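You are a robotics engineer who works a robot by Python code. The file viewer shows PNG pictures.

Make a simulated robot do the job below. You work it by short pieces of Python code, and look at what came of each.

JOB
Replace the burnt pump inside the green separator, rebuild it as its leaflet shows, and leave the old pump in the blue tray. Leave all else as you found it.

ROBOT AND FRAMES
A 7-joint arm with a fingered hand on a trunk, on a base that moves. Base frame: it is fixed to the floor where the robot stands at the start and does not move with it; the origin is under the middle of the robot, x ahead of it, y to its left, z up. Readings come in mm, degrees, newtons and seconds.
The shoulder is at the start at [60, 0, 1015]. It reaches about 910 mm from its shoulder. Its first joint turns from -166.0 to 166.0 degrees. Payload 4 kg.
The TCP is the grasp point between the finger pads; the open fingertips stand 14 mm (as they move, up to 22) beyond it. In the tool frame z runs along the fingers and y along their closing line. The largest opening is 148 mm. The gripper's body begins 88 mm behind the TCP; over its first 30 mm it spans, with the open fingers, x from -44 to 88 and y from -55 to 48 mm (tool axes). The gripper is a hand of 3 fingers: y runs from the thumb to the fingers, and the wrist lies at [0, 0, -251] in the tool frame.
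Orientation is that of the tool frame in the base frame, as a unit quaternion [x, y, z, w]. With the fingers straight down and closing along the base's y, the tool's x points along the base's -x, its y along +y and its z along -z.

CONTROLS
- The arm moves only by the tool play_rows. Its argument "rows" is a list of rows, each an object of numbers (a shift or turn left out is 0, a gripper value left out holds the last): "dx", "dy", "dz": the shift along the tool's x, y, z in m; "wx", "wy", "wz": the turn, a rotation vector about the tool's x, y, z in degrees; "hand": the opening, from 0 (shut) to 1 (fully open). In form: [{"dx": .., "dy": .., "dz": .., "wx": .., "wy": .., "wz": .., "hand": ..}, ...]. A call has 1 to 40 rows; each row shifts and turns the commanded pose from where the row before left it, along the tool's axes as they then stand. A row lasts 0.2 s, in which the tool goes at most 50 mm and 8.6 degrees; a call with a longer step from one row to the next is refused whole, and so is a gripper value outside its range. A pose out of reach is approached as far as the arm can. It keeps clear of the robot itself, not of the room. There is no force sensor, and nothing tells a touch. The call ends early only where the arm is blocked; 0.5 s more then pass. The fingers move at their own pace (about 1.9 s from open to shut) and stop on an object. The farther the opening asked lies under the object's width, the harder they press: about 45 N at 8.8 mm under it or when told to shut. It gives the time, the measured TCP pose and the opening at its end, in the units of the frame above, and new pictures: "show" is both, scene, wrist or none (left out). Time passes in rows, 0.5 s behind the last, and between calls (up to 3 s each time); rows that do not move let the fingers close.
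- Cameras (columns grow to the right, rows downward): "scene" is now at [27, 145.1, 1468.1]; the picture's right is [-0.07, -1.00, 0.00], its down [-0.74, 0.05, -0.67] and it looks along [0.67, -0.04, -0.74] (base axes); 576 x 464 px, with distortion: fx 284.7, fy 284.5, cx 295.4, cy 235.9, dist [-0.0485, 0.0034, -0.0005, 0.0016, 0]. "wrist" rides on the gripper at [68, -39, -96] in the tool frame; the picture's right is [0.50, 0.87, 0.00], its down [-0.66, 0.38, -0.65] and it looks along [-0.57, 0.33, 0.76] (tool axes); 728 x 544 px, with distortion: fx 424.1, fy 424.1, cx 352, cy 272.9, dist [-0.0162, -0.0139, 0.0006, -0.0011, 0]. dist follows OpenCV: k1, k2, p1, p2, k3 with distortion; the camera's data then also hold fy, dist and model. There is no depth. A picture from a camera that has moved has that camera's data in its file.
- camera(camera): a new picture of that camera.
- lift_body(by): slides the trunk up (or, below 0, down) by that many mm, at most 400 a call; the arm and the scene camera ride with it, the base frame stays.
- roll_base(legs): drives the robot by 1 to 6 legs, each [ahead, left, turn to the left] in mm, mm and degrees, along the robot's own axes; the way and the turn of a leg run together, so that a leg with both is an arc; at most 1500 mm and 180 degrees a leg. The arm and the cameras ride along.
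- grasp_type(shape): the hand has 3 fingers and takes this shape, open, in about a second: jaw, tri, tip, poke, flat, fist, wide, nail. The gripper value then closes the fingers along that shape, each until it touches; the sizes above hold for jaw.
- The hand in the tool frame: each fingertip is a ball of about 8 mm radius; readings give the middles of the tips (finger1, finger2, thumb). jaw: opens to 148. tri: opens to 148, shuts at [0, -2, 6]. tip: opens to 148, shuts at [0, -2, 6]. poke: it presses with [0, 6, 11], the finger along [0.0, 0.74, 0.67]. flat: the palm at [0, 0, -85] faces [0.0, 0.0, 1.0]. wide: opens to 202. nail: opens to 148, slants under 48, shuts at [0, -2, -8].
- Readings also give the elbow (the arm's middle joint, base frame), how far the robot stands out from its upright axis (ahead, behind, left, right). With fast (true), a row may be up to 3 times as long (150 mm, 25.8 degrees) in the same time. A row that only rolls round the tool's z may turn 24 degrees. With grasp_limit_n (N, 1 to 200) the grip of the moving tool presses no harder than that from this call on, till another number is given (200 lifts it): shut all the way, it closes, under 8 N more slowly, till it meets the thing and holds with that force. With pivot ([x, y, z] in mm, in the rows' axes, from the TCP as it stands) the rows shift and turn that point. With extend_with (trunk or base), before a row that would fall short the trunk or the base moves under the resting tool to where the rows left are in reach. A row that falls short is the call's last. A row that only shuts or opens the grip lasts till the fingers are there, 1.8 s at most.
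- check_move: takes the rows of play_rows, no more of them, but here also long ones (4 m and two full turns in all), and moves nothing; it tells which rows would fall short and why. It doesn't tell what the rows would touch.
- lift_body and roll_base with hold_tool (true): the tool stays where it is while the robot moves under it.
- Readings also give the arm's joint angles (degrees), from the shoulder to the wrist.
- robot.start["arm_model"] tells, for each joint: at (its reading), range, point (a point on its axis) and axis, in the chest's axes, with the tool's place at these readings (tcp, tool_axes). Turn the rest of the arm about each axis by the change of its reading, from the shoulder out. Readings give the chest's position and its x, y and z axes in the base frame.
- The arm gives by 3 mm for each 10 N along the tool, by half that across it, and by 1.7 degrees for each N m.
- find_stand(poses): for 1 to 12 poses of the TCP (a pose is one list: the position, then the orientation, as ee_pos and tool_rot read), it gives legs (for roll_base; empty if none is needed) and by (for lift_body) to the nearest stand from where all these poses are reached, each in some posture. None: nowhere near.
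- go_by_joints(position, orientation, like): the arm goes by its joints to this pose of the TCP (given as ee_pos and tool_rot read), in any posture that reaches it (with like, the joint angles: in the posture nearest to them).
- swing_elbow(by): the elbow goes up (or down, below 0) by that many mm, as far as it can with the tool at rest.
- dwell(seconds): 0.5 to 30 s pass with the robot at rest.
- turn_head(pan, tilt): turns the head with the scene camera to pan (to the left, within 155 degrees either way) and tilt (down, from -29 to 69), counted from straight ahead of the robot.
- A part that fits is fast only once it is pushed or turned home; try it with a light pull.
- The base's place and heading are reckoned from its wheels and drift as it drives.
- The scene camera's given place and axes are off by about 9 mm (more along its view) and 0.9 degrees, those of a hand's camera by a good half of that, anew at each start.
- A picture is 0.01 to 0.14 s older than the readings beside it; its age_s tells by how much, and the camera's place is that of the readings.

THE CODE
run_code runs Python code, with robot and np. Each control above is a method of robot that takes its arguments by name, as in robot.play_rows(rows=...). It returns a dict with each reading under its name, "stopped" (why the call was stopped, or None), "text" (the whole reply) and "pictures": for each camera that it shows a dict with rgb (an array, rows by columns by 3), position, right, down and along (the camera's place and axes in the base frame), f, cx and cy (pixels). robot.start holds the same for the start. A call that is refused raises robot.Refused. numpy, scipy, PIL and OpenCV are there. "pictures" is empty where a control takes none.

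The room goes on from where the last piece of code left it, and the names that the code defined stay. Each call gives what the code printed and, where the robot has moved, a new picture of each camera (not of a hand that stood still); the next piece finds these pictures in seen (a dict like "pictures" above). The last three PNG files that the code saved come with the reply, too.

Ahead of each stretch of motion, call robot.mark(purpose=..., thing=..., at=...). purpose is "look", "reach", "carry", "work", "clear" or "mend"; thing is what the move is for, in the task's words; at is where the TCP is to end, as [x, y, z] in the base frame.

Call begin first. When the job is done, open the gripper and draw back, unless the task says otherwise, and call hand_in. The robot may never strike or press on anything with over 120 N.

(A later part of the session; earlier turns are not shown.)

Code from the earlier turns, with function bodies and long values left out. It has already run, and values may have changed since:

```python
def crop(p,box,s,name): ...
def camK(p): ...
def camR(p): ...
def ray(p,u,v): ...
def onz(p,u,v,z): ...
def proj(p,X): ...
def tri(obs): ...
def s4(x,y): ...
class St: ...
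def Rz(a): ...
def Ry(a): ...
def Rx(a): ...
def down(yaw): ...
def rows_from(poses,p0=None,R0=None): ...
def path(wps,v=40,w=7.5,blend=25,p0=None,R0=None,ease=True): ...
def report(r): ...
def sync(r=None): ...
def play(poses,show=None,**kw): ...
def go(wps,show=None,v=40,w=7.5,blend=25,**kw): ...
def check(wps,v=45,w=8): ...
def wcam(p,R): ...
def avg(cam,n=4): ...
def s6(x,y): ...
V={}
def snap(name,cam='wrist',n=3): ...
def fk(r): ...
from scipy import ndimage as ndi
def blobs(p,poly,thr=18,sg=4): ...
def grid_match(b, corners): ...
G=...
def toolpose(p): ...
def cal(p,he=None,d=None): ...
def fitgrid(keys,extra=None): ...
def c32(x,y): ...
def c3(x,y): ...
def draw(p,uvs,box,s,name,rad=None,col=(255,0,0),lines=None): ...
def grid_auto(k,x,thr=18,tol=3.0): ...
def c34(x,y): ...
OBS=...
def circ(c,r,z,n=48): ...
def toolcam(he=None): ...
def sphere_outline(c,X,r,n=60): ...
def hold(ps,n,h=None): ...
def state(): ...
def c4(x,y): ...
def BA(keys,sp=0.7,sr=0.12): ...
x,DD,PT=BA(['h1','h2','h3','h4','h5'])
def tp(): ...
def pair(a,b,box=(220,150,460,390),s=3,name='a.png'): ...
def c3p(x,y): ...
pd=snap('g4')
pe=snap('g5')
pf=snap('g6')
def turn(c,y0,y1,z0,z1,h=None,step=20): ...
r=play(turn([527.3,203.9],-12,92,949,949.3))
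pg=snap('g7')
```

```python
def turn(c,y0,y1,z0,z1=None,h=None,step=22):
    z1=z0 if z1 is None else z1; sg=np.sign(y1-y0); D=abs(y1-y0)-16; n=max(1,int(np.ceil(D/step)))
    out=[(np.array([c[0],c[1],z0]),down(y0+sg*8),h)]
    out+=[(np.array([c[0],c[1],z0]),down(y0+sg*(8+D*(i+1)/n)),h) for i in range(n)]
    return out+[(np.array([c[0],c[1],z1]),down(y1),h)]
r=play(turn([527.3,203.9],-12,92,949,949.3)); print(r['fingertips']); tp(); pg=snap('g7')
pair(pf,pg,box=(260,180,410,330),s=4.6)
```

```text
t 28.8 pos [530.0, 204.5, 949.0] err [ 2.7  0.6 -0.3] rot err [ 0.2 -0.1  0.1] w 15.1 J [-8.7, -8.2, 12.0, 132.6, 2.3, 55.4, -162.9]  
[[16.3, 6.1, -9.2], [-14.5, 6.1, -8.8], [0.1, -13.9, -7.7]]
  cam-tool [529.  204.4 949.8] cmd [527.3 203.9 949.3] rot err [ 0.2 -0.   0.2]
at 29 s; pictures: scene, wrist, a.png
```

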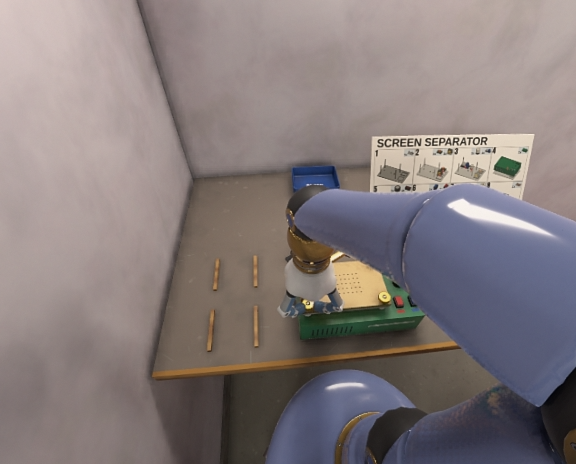

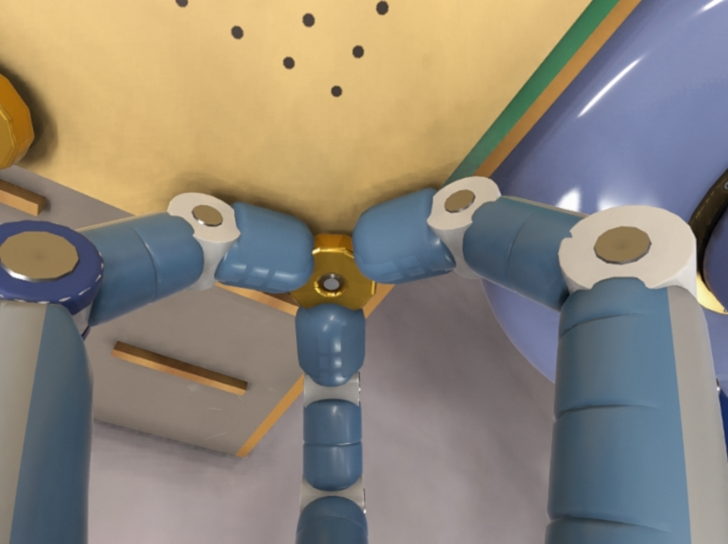

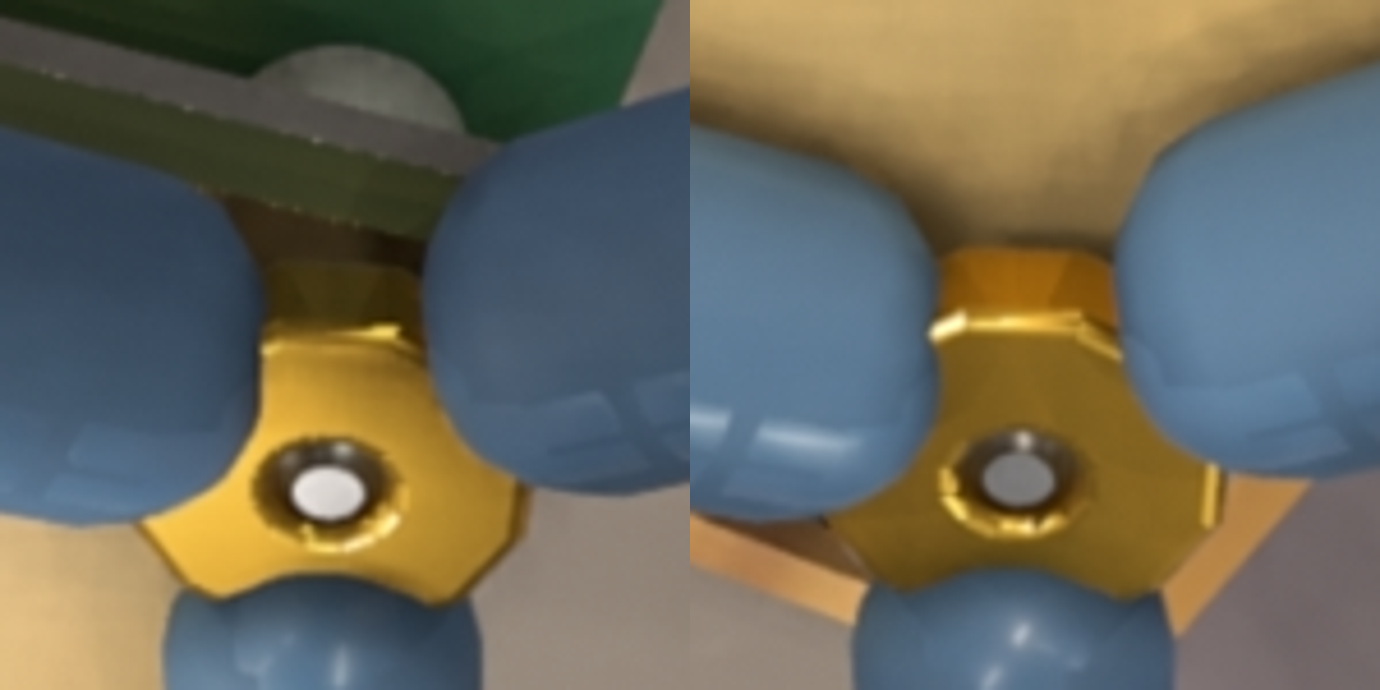

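```python
r=play(hold([],1,36/148)); print(r['fingertips']); tp(); ph=snap('g8')
r=play(turn([527.3,203.9],92,-238,947.7)); print(r['fingertips']); tp(); pi_=snap('g9')
pair(ph,pi_,box=(260,180,410,330),s=4.6)
```

```text
t 30.2 pos [527.3, 203.8, 950.1] err [ 0.  -0.1  0.8] rot err [0.2 0.2 0.1] w 36.3 J [-8.8, -8.4, 12.1, 132.6, 2.4, 55.6, -162.6]  
[[22.9, 13.0, -8.6], [-20.8, 12.3, -7.6], [0.2, -25.5, -7.9]]
  cam-tool [527.1 204.  949.4] cmd [527.3 203.9 949.3] rot err [0.1 0.  0. ]
t 34.1 pos [526.1, 205.0, 948.5] err [-1.2  1.1  0.8] rot err [ 0.2 -0.1 -0.3] w 36.5 J [43.6, -17.0, 57.2, 132.9, 17.1, 57.6, 151.5]  
[[22.9, 13.0, -8.6], [-21.8, 13.6, -7.6], [0.2, -25.5, -7.9]]
  cam-tool [526.7 205.3 948.5] cmd [527.3 203.9 947.7] rot err [ 0.2 -0.2 -0.4]
at 34 s; pictures: scene, wrist, a.png
```

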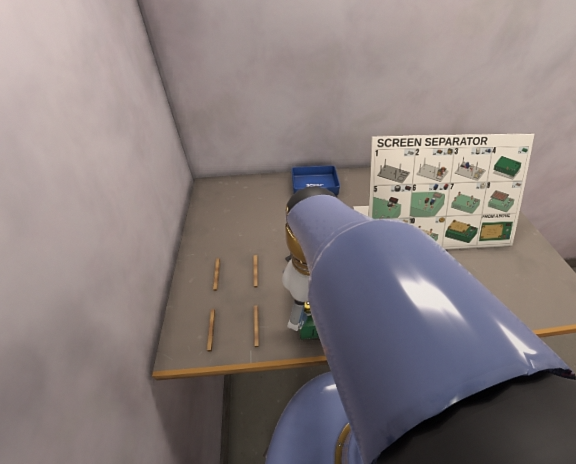

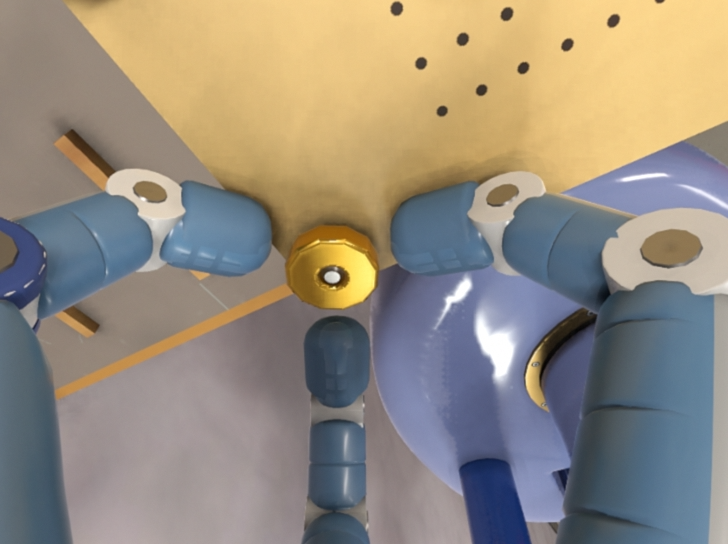

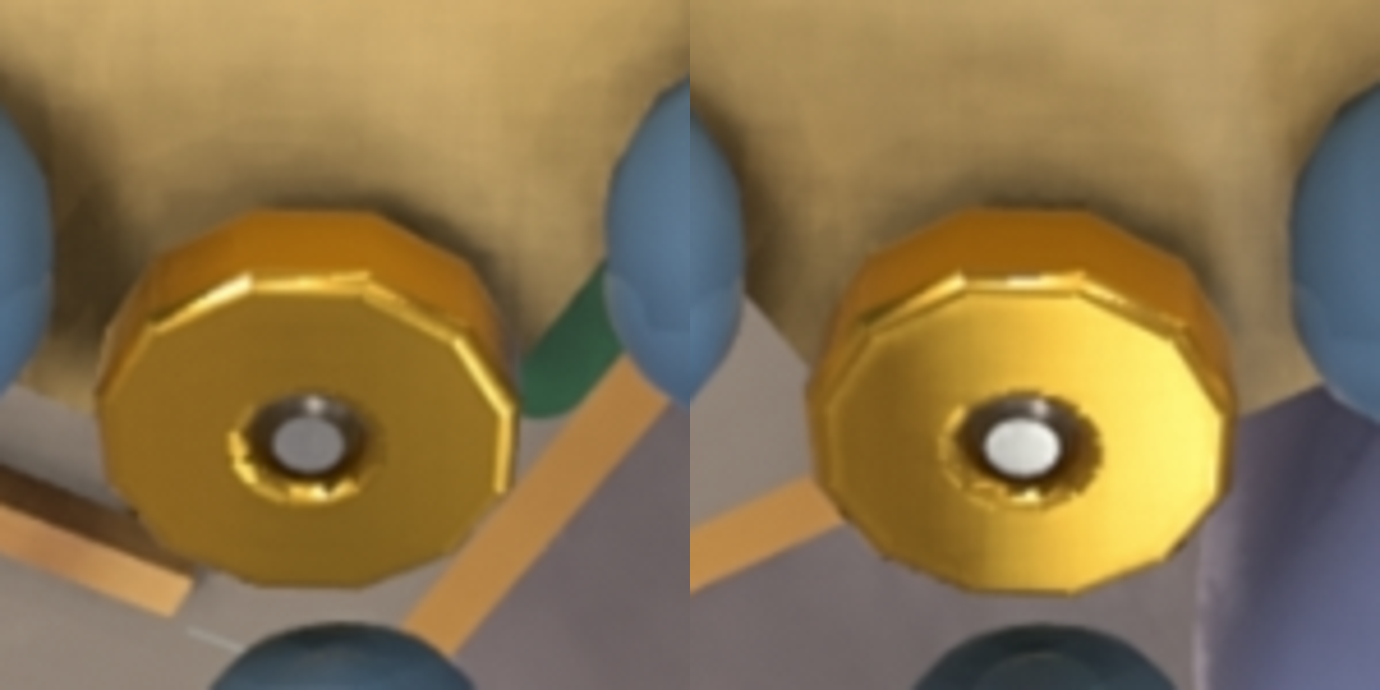

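```python
def grid_auto(k,x,thr=18,rad=14,sz=13):
    c=cal(V[k]); cen=x[6:9]; yaw,a,b=x[9:12]
    ij=[(i,j) for i in range(5) for j in range(9)]; X=cen+Rz(yaw).apply([[(i-2)*a,(j-4)*b,0] for i,j in ij]); uv=proj(c,X)
    g=V[k]['rgb'].astype(float).mean(2); d=ndi.median_filter(g,sz)-g; lab,n=ndi.label(d>thr); bl=[]; rgb=V[k]['rgb'].astype(int)
    for i,sl in enumerate(ndi.find_objects(lab)):
        h,w=sl[0].stop-sl[0].start,sl[1].stop-sl[1].start
        if h*w<2 or max(h,w)>sz or sl[0].start<3 or sl[1].start<3 or sl[0].stop>541 or sl[1].stop>725: continue
        s2=(slice(sl[0].start-2,sl[0].stop+2),slice(sl[1].start-2,sl[1].stop+2)); w_=rgb[s2]
        edge=np.concatenate([w_[0],w_[-1],w_[:,0],w_[:,-1]])
        if ((edge[:,0]-edge[:,2])<25).any(): continue
        cy,cx=ndi.center_of_mass(np.clip(d[s2],0,None)); bl.append((cx+s2[1].start,cy+s2[0].start))
    bl=np.array(bl); D=np.linalg.norm(uv[:,None]-bl[None],axis=2); ok=D.min(1)<rad
    off=np.median((bl[D.argmin(1)]-uv)[ok],0); D=np.linalg.norm((uv+off)[:,None]-bl[None],axis=2)
    res={t:bl[D[n].argmin()] for n,t in enumerate(ij) if D[n].min()<(1.5 if sz<15 else 4)}
    print(k,'off',off,len(res)); return res
G['g8']=grid_auto('g8',x,rad=22,sz=31); G['g9']=grid_auto('g9',x,rad=22,sz=31); G['h7']=grid_auto('h7',x)
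def c46(x,y): return (260+x/4.6-0.39,180+y/4.6-0.39)
OBS['FL'].update(h7=c4(620,654),g8=c46(308,444),g9=c46(1023-690,446))
x,DD,PT=BA(['h1','h2','h3','h4','h5','h7','g8','g9']); HE=x[:6]
Sn=avg('scene',3)
```

```text
g8 off [-14.9  -8. ] 0
g9 off [ -1.3 -19.9] 8
h7 off [-0.5 -1. ] 23
Traceback (most recent call last):
  File "code31", line 20, in <module>
    x,DD,PT=BA(['h1','h2','h3','h4','h5','h7','g8','g9']); HE=x[:6]
            ~~^^^^^^^^^^^^^^^^^^^^^^^^^^^^^^^^^^^^^^^^^^^
  File "code20", line 19, in BA
    s=least_squares(res,np.r_[x[:12],np.zeros(6*nk),np.ravel(X0)]); sd=np.sqrt(np.diag(np.linalg.inv(s.jac.T@s.jac)))
  File "code20", line 14, in res
    X=c+Rz(yaw).apply(np.c_[(ij[:,0]-2)*a,(ij[:,1]-4)*b,0*ij[:,0]]); out.append(((proj(cams[k],X)-uv)/0.12).ravel())
                             ~~^^^^^
IndexError: too many indices for array: array is 1-dimensional, but 2 were indexed
at 34 s; pictures: none, as the robot has not moved
```

```python
G.pop('g8')
K=['h1','h2','h3','h4','h5','h7','g8','g9']
x,DD,PT=BA(K); HE=x[:6]
G['g8']=grid_auto('g8',x,rad=22,sz=31); print(G['g8'],G['g9'])
x,DD,PT=BA(K); HE=x[:6]
```

```text
[ -1.02   5.65   2.59  -0.03   0.43  -0.57 575.65 128.1  948.88   2.46
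  11.18   8.99] 
 [0.44 0.39 1.67 0.06 0.05 0.24 0.44 0.41 1.69 0.24 0.04 0.03] 
 [[ 0.17 -0.42  0.1  -0.02 -0.05 -0.15]
 [-1.36  1.03 -1.01 -0.03 -0.07 -0.09]
 [ 0.22 -0.1   0.43 -0.01 -0.   -0.01]
 [ 0.96 -0.43  0.56 -0.01 -0.    0.08]
 [ 0.19  0.17 -0.59  0.05  0.12 -0.09]
 [ 0.33 -0.06  0.46  0.07  0.01 -0.01]
 [-0.28  0.12  0.2  -0.   -0.   -0.  ]
 [-0.24 -0.31 -0.17  0.01 -0.02  0.26]] 0.483893202327363
{'FL': array([528.5, 203. , 959. ]), 'FR': array([535.1,  49.3, 958.7]), 'BR': array([622.8,  53.4, 959.1]), 'nip1': array([732.1, 178.4, 896.5]), 'nip2': array([748.1, 188. , 895.9]), 'knob': array([587.4,  -2.7, 936.8]), 'BL': array([615.8, 207. , 959.3])}
g8 off [ 0.9 -1. ] 4
{(0, 7): array([352.2,  39.2]), (0, 8): array([330.7,  79.6]), (1, 8): array([282.4,  50.6]), (2, 8): array([230.1,  19.5])} {(0, 4): array([613. ,  20.4]), (0, 5): array([567. ,  44.4]), (0, 6): array([522.9,  67.5]), (0, 7): array([481.2,  89.6]), (0, 8): array([441.6, 110.6]), (1, 6): array([506.5,  13.6]), (1, 7): array([462.3,  38.8]), (1, 8): array([420.6,  62.9])}
[ -0.96   5.59   2.52  -0.02   0.42  -0.57 575.59 128.08 948.84   2.44
  11.18   8.99] 
 [0.4  0.38 1.66 0.06 0.05 0.24 0.43 0.41 1.69 0.24 0.04 0.03] 
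 [[ 0.15 -0.44  0.12 -0.01 -0.06 -0.17]
 [-1.35  1.04 -1.03 -0.03 -0.08 -0.12]
 [ 0.23 -0.09  0.38 -0.01 -0.01 -0.04]
 [ 0.97 -0.42  0.52 -0.01 -0.01  0.05]
 [ 0.2   0.17 -0.65  0.05  0.11 -0.12]
 [ 0.33 -0.06  0.39  0.07 -0.   -0.04]
 [-0.19  0.06  0.48 -0.01 -0.06  0.21]
 [-0.35 -0.26 -0.21  0.02 -0.01  0.23]] 0.49126187402429866
{'FL': array([528.4, 203.1, 959. ]), 'FR': array([535. ,  49.2, 958.7]), 'BR': array([622.7,  53.3, 959. ]), 'nip1': array([732.1, 178.4, 896.4]), 'nip2': array([748.2, 188. , 895.9]), 'knob': array([587.3,  -2.7, 936.8]), 'BL': array([615.8, 207. , 959.2])}
at 34 s; pictures: none, as the robot has not moved
```

```python
c=[528.7,202.8]
r=play([(np.array([c[0],c[1],947.2]),down(-238),None)]+[(np.array([c[0],c[1],947.2]),down(-238),0.0)],grasp_limit_n=8); print(r['fingertips']); tp(); pa=snap('g10')
r=play(turn(c,-238,95,949.5,951)); print(r['fingertips']); tp(); pb=snap('g11')
pair(pa,pb,box=(260,180,410,330),s=4.6)
```

```text
t 35.5 pos [526.9, 203.1, 948.2] err [-1.8  0.3  1. ] rot err [ 0.  -0.2 -0.2] w 21.1 J [43.6, -16.8, 57.0, 132.7, 16.9, 57.7, 151.2]  
[[14.7, 9.5, -8.4], [-13.8, 7.8, -9.7], [0.1, -18.7, -9.5]]
  cam-tool [528.  204.9 948. ] cmd [528.7 202.8 947.2] rot err [ 0.1 -0.1 -0.2]
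t 39.3 pos [528.9, 204.1, 951.1] err [0.2 1.3 0.1] rot err [-0.   0.2  0.3] w 20.1 J [-10.0, -8.3, 11.0, 132.3, 1.9, 55.9, -165.4]  
[[14.5, 8.2, -9.0], [-13.8, 7.8, -9.7], [0.2, -18.7, -7.9]]
  cam-tool [527.8 205.1 950.3] cmd [528.7 202.8 951. ] rot err [-0.1  0.1  0.2]
at 39 s; pictures: scene, wrist, a.png
```

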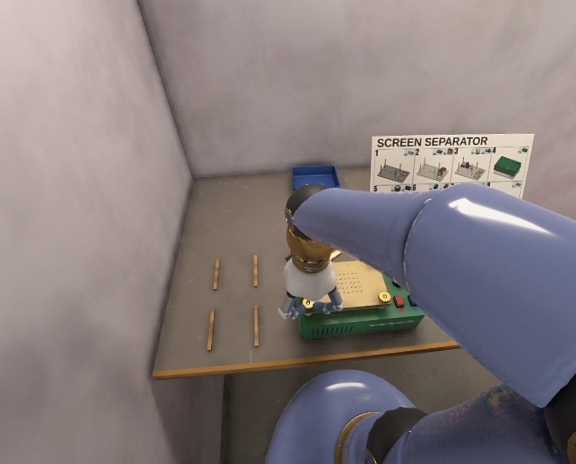

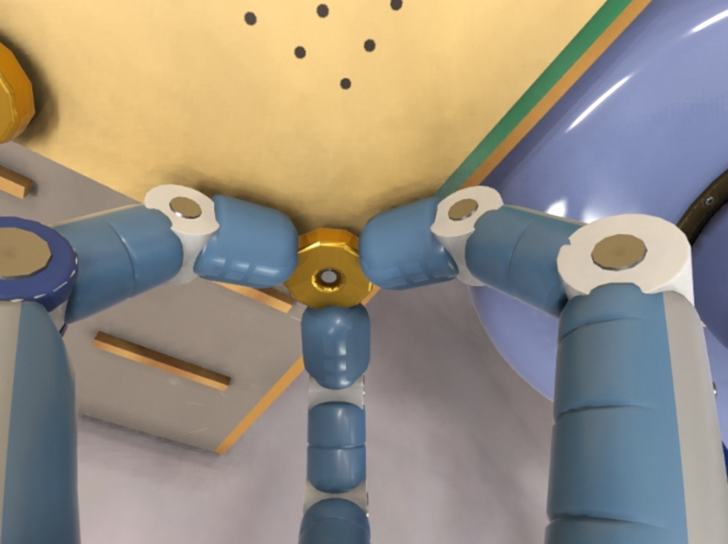

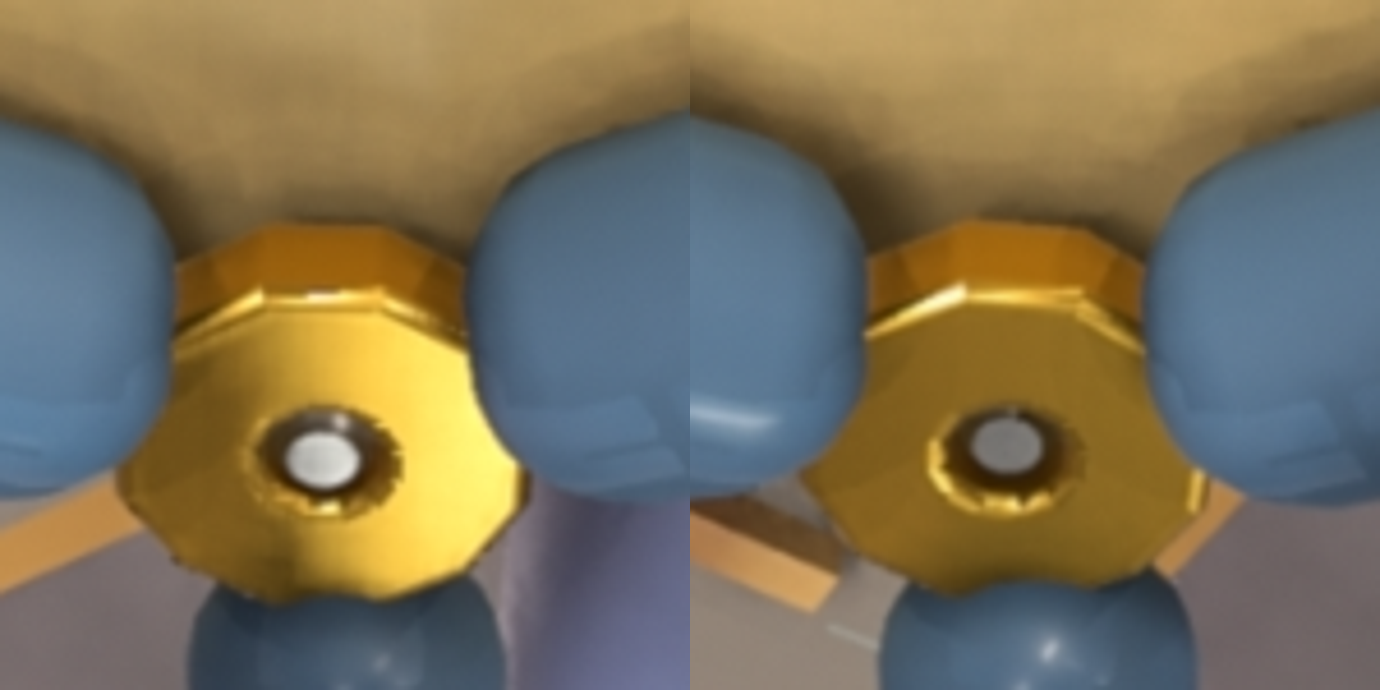

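```python
r=play([(np.array([c[0],c[1],z]),down(95),None) for z in(952.5,954)]); print(r['fingertips']); tp(); pc=snap('g12')
pair(pb,pc,box=(260,180,410,330),s=4.6)
```

```text
t 40.0 pos [526.8, 204.0, 954.0] err [-1.9  1.2  0. ] rot err [-0.  -0.   0.1] w 19.6 J [-5.3, -8.8, 15.4, 132.1, 2.8, 56.5, -166.2]  
[[15.3, 7.5, -8.7], [-14.1, 8.0, -8.9], [0.2, -18.7, -7.9]]
  cam-tool [527.5 205.5 953.5] cmd [528.7 202.8 954. ] rot err [-0.   0.   0.2]
at 40 s; pictures: scene, wrist, a.png
```

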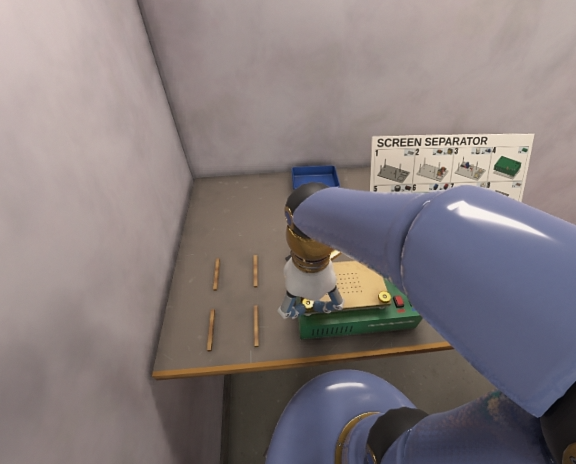

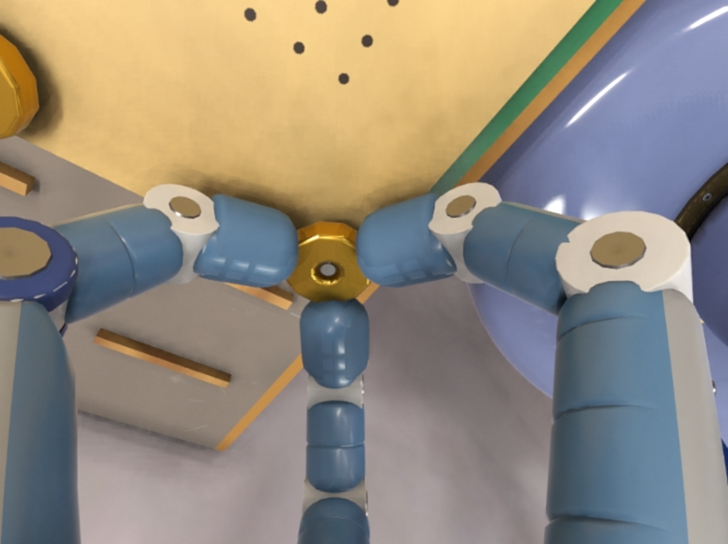

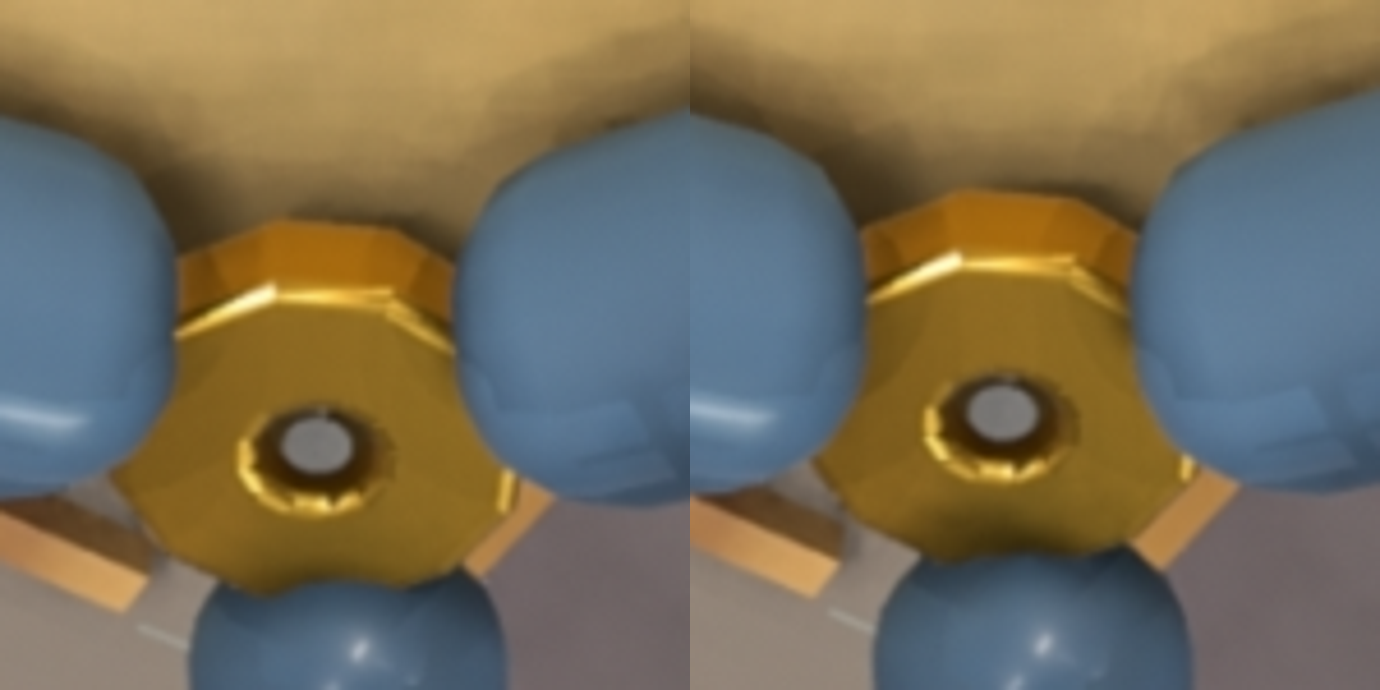

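```python
def regrip(c,y0,y1,z,force=12,op=36):
    ps=hold([],1,op/148)+turn(c,y0,y1,z); ps=hold(ps,1)
    r=play(ps); r=play(hold([],1,0.0),grasp_limit_n=force); print('  tips',r['fingertips']); return r
c=[528.9,202.6]
r=regrip(c,95,-245,946.3); tp(); pa=snap('g13')
r=play(turn(c,-245,95,947.5,949.5)); print(r['fingertips']); tp(); pb=snap('g14')
pair(pa,pb,box=(260,180,410,330),s=4.6)
```

```text
t 45.0 pos [528.7, 203.1, 948.6] err [-0.2  0.5  2.3] rot err [-0.1 -0.2 -0.2] w 35.4 J [41.8, -15.7, 55.9, 132.6, 15.4, 57.2, 159.9]  
t 46.4 pos [529.8, 203.1, 946.3] err [0.9 0.5 0. ] rot err [ 0.  -0.2  0.1] w 21.6 J [41.8, -15.5, 56.0, 132.7, 15.2, 57.0, 159.7]  
  tips [[14.9, 7.9, -9.2], [-15.5, 8.0, -9.0], [-0.5, -17.9, -9.7]]
  cam-tool [528.8 203.6 948.1] cmd [528.9 202.6 946.3] rot err [-0.1 -0.1  0.1]
t 50.2 pos [529.5, 204.0, 950.6] err [0.6 1.4 1.1] rot err [0.1 0.1 0.2] w 21.0 J [-10.6, -8.2, 10.3, 132.4, 1.9, 55.6, -165.4]  
[[14.9, 7.9, -9.2], [-15.7, 9.0, -9.7], [-0.5, -17.9, -9.7]]
  cam-tool [528.5 203.6 949.5] cmd [528.9 202.6 949.5] rot err [ 0.1 -0.   0.2]
at 50 s; pictures: scene, wrist, a.png
```

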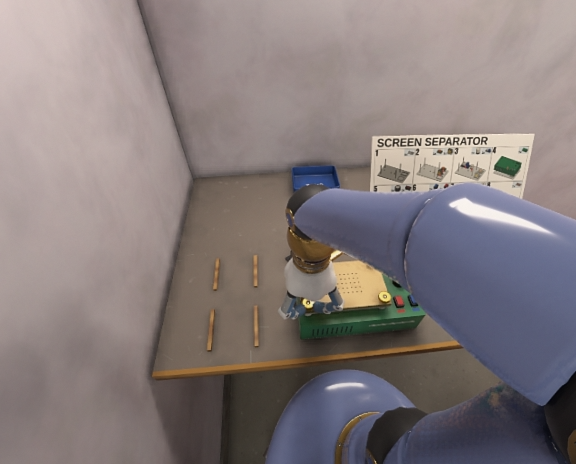

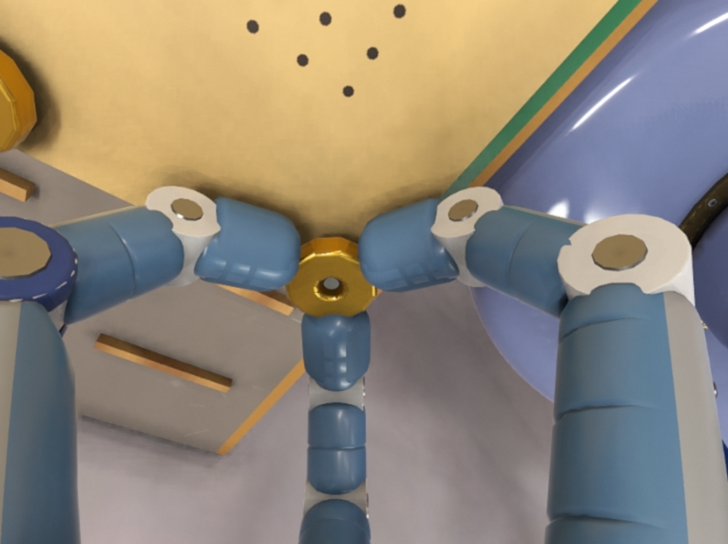

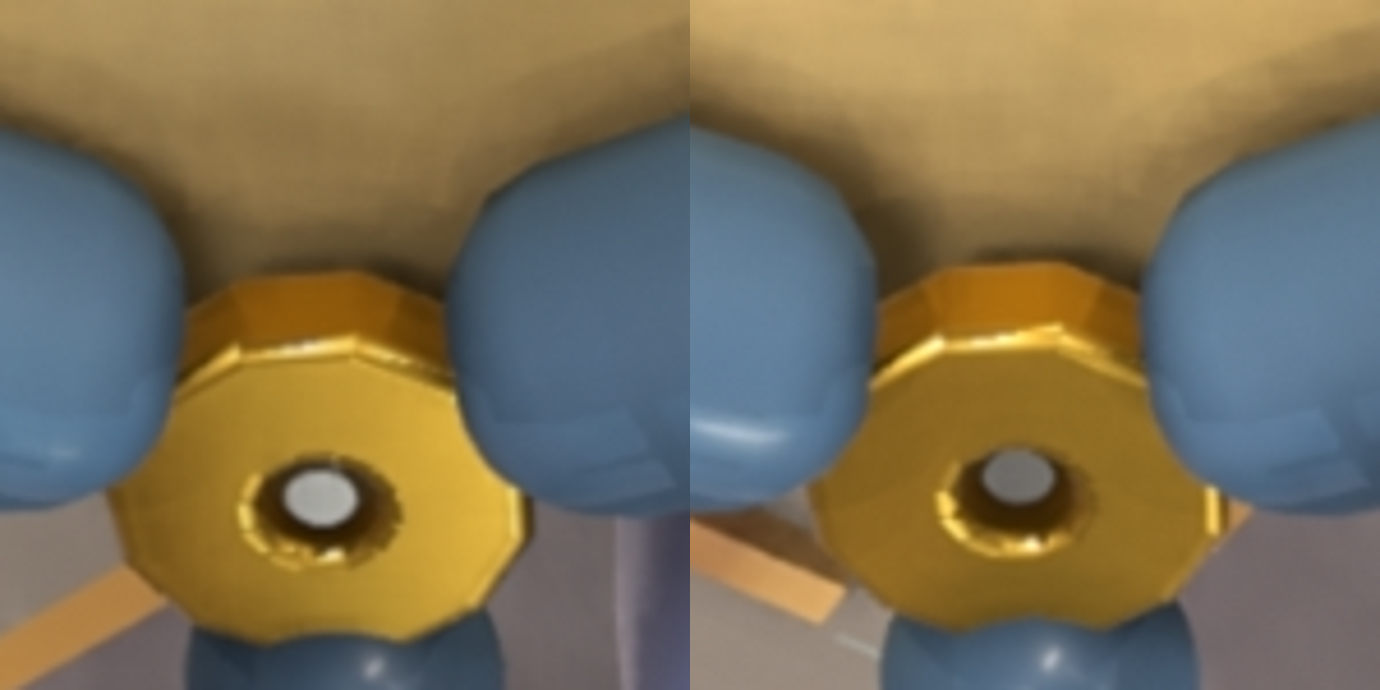

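```python
r=play([(np.array([c[0],c[1],z]),down(95),None) for z in(951,952.5)]); print(r['fingertips']); tp(); pc=snap('g15')
pair(pb,pc,box=(260,180,410,330),s=4.6)
```

```text
t 50.9 pos [527.4, 202.7, 951.6] err [-1.5  0.1 -0.9] rot err [ 0.1  0.1 -0.1] w 20.1 J [-10.6, -8.4, 10.3, 132.3, 1.9, 56.0, -165.2]  
[[14.2, 7.3, -8.1], [-14.3, 9.4, -8.8], [0.2, -18.9, -9.0]]
  cam-tool [529.4 204.3 951.4] cmd [528.9 202.6 952.5] rot err [ 0.1  0.1 -0.1]
at 51 s; pictures: scene, wrist, a.png
```

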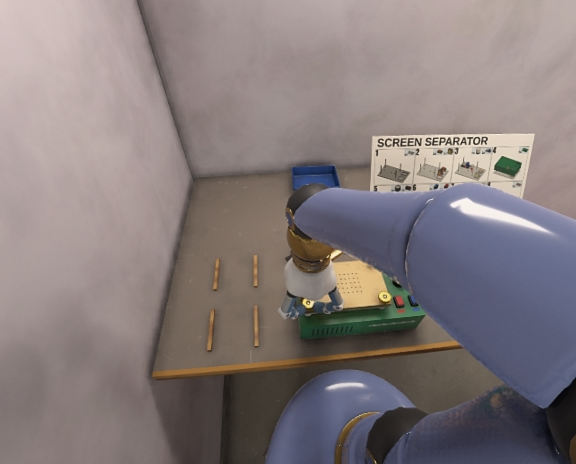

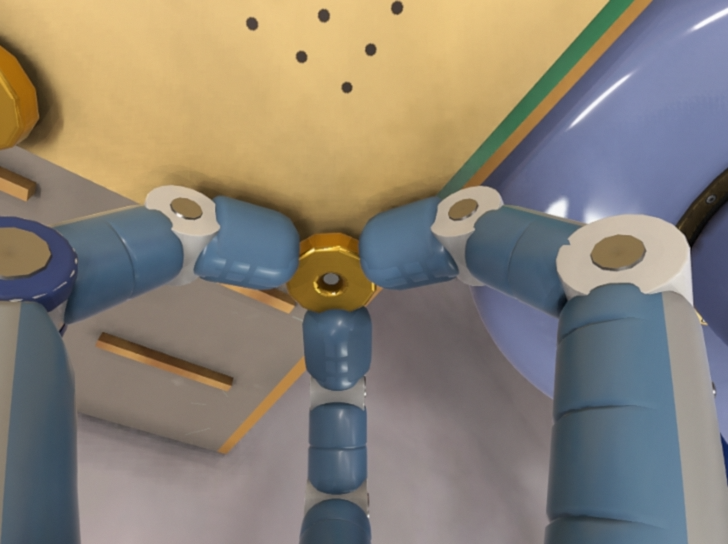

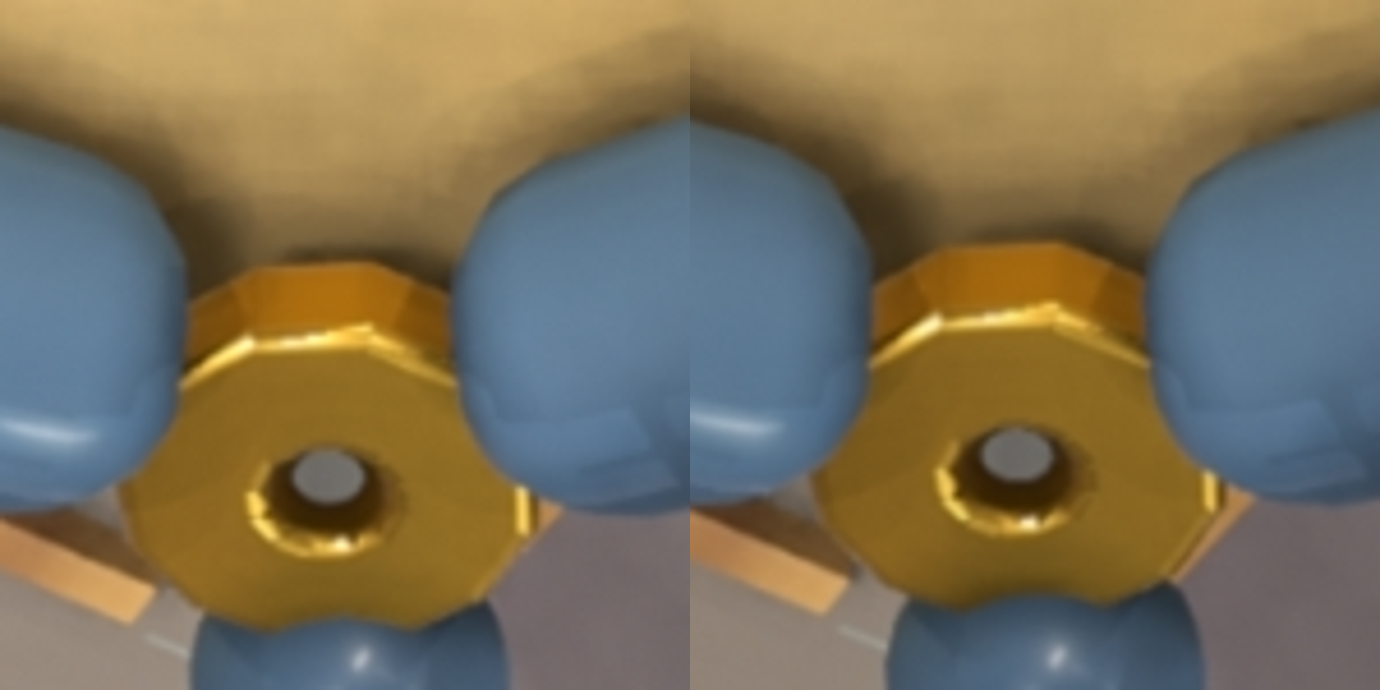

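```python
r=regrip(c,95,-245,947.2); tp(); pa=snap('g16')
r=play(turn(c,-245,95,949,952)); print(r['fingertips']); tp(); pb=snap('g17')
pair(pa,pb,box=(260,180,410,330),s=4.6)
```

```text
t 55.7 pos [528.8, 203.8, 949.4] err [-0.1  1.2  2.2] rot err [ 0.1 -0.1 -0.3] w 35.7 J [40.0, -15.0, 54.4, 132.5, 14.6, 57.1, 160.7]  
t 57.1 pos [527.9, 203.7, 948.1] err [-1.   1.1  0.9] rot err [ 0.1 -0.1  0.3] w 21.3 J [39.9, -14.9, 54.3, 132.6, 14.6, 57.0, 160.4]  
  tips [[14.7, 7.9, -9.3], [-15.0, 8.9, -8.6], [0.1, -18.9, -8.7]]
  cam-tool [528.5 204.  948. ] cmd [528.9 202.6 947.2] rot err [ 0.1 -0.   0.2]
t 61.1 pos [528.0, 203.8, 951.2] err [-0.9  1.2 -0.8] rot err [ 0.2 -0.1  0.1] w 20.0 J [-11.4, -8.4, 9.5, 132.4, 1.9, 55.8, -165.4]  
[[14.4, 8.4, -9.5], [-14.3, 8.3, -9.4], [0.1, -18.9, -8.7]]
  cam-tool [527.6 204.3 949.5] cmd [528.9 202.6 952. ] rot err [ 0.1 -0.1  0.2]
at 61 s; pictures: scene, wrist, a.png
```

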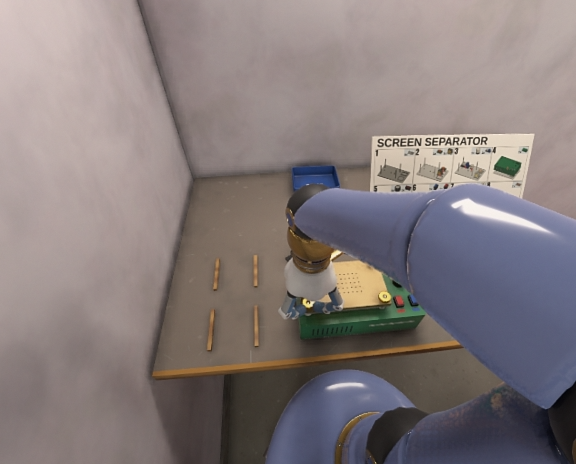

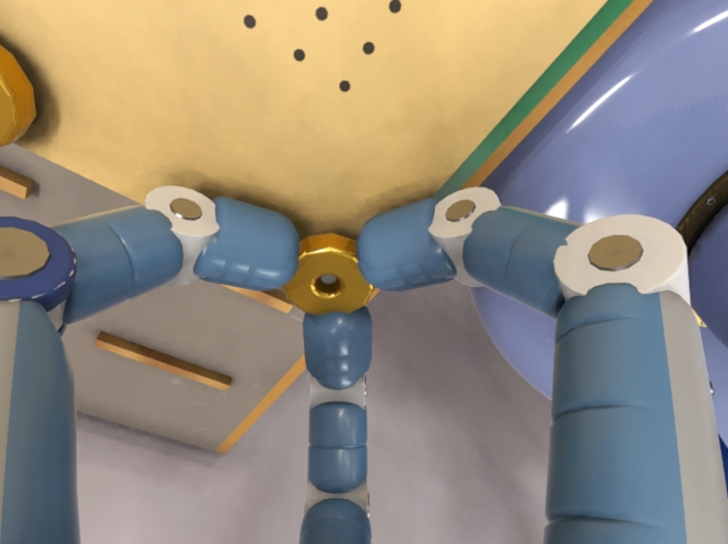

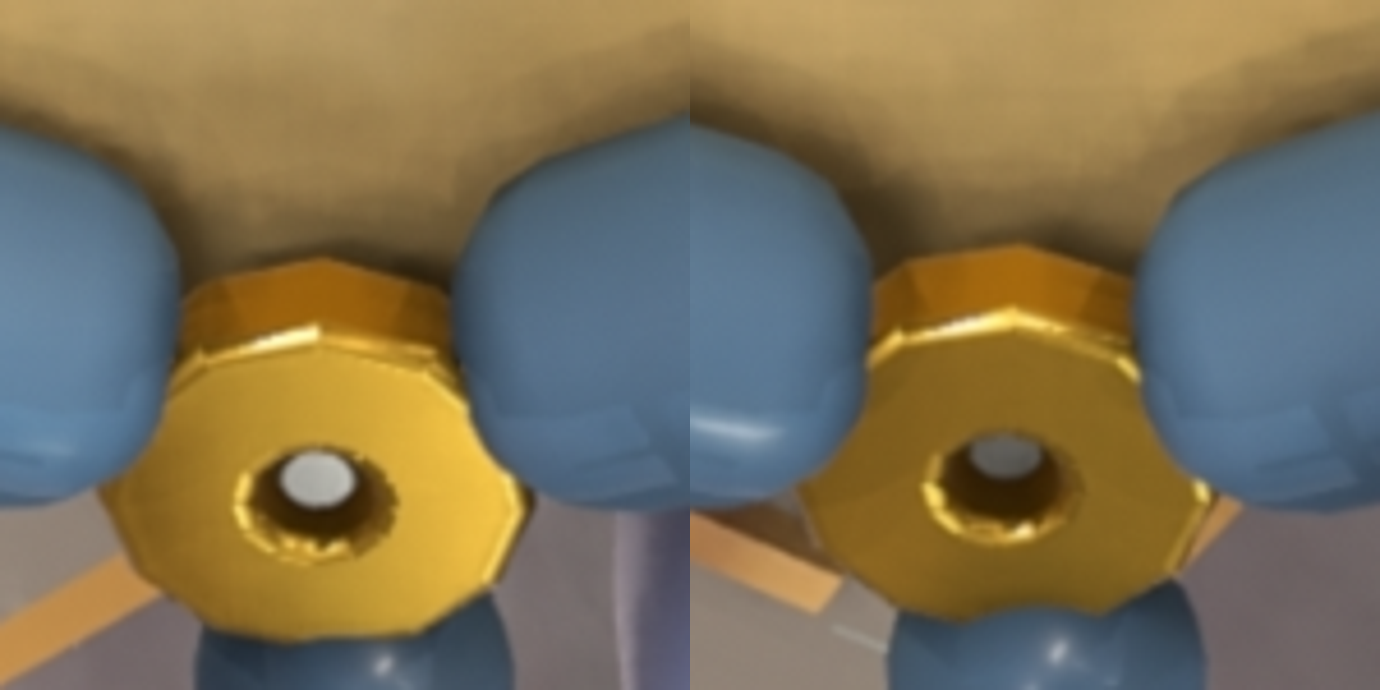

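```python
r=regrip(c,95,-250,948.4); tp(); pa=snap('g18')
r=play(turn(c,-250,97,950.2,953.2)); print(r['fingertips']); tp(); pb=snap('g19')
pair(pa,pb,box=(260,180,410,330),s=4.6)
```

```text
t 65.9 pos [528.1, 203.3, 950.4] err [-0.8  0.7  2. ] rot err [ 0.2 -0.1 -0.2] w 35.0 J [41.2, -15.8, 55.0, 132.6, 15.6, 57.5, 164.5]  
t 67.3 pos [527.4, 202.8, 949.1] err [-1.5  0.2  0.7] rot err [ 0.3 -0.   0.1] w 21.6 J [41.2, -15.7, 55.0, 132.7, 15.5, 57.3, 164.3]  
  tips [[15.8, 8.1, -8.6], [-14.7, 8.0, -9.3], [-0.2, -19.6, -9.6]]
  cam-tool [529.2 204.  949.1] cmd [528.9 202.6 948.4] rot err [ 0.3 -0.   0. ]
t 71.3 pos [530.3, 202.7, 954.8] err [1.4 0.1 1.6] rot err [ 0.1 -0.1  0.4] w 20.6 J [-12.1, -8.6, 8.7, 131.9, 1.7, 56.5, -167.6]  
[[13.6, 9.0, -9.4], [-15.0, 9.0, -9.6], [-0.5, -18.0, -8.7]]
  cam-tool [528.  202.7 954.9] cmd [528.9 202.6 953.2] rot err [-0.1 -0.2  0.4]
at 71 s; pictures: scene, wrist, a.png
```

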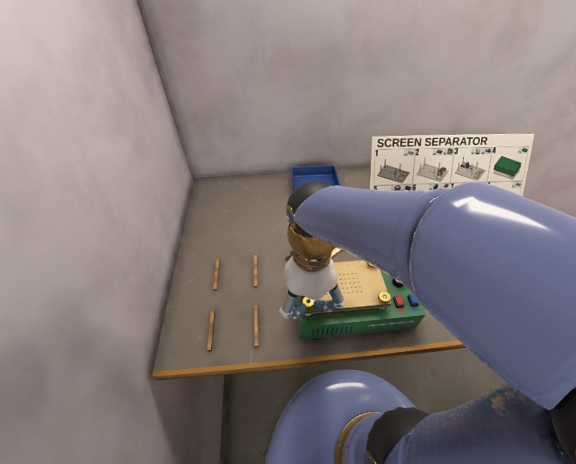

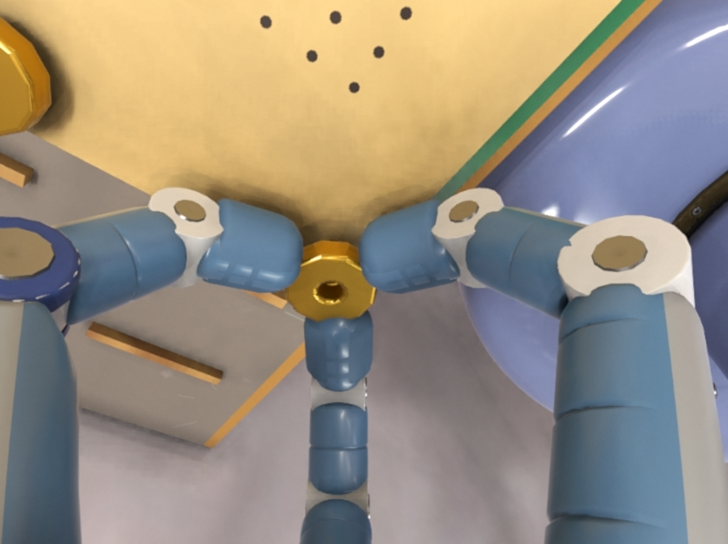

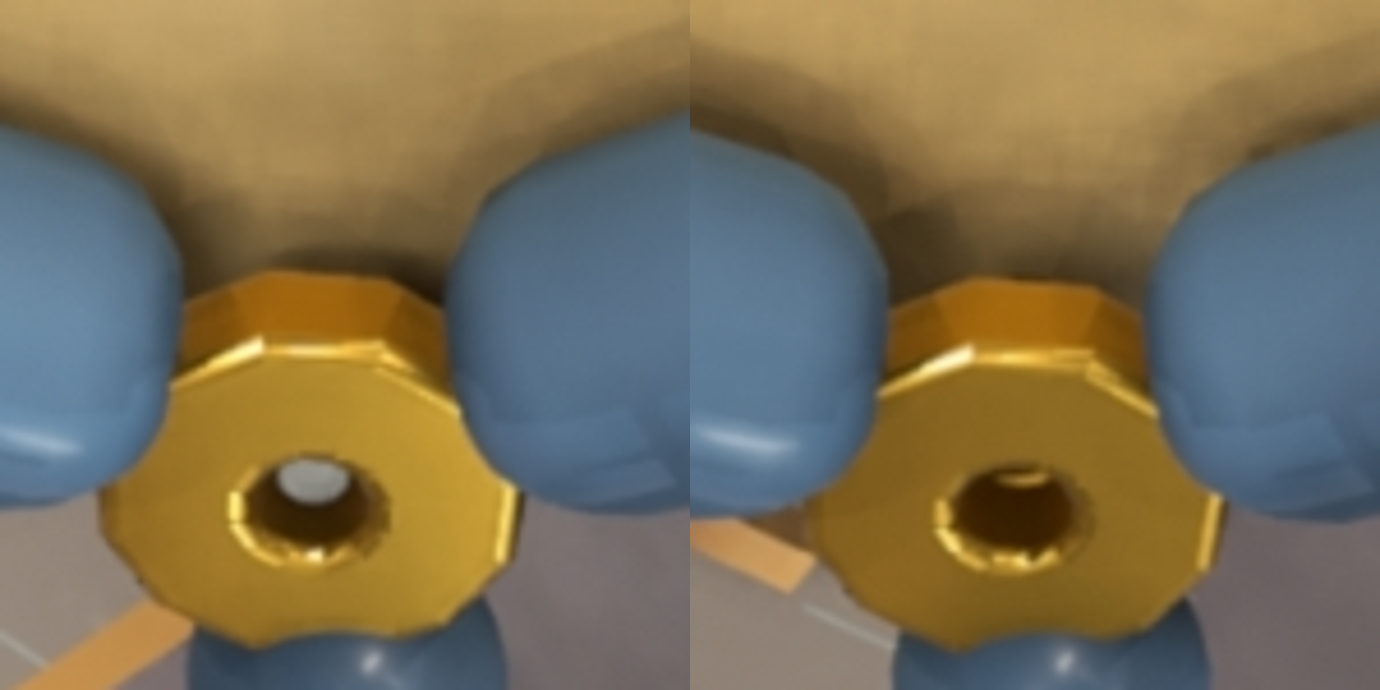

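```python
def CC(k): return cal(V[k],d=DD.get(k))
print('stand corner',tri([(CC('h1'),418,362),(CC('h2'),564,385.5),(CC('h3'),574,435)]))
print('pump hole',tri([(CC('h1'),*c3(1326,538)),(CC('h2'),*c32(1371,529))]))
print('pump corner',tri([(CC('h1'),*c3(1058,657)),(CC('h2'),*c32(1166,798))]))
print('box FR top',tri([(CC('h1'),*c3(52,225)),(CC('h2'),*c32(52,1115))]))
crop(V['g5'],(380,40,728,460),3,'a.png'); crop(V['g4'],(280,0,728,200),3,'b.png'); crop(V['g9'],(30,110,300,400),4,'c.png')
```

```text
stand corner (array([922.4,  22.6, 852.5]), [1.0, 0.8, 0.3])
pump hole (array([718.4, 233.2, 854.3]), [0.1, 0.1])
pump corner (array([734.1, 152. , 855.4]), [0.3, 0.3])
box FR top (array([507.9, -37.4, 923.3]), [0.3, 0.3])
at 71 s; pictures: a.png, b.png, c.png
```

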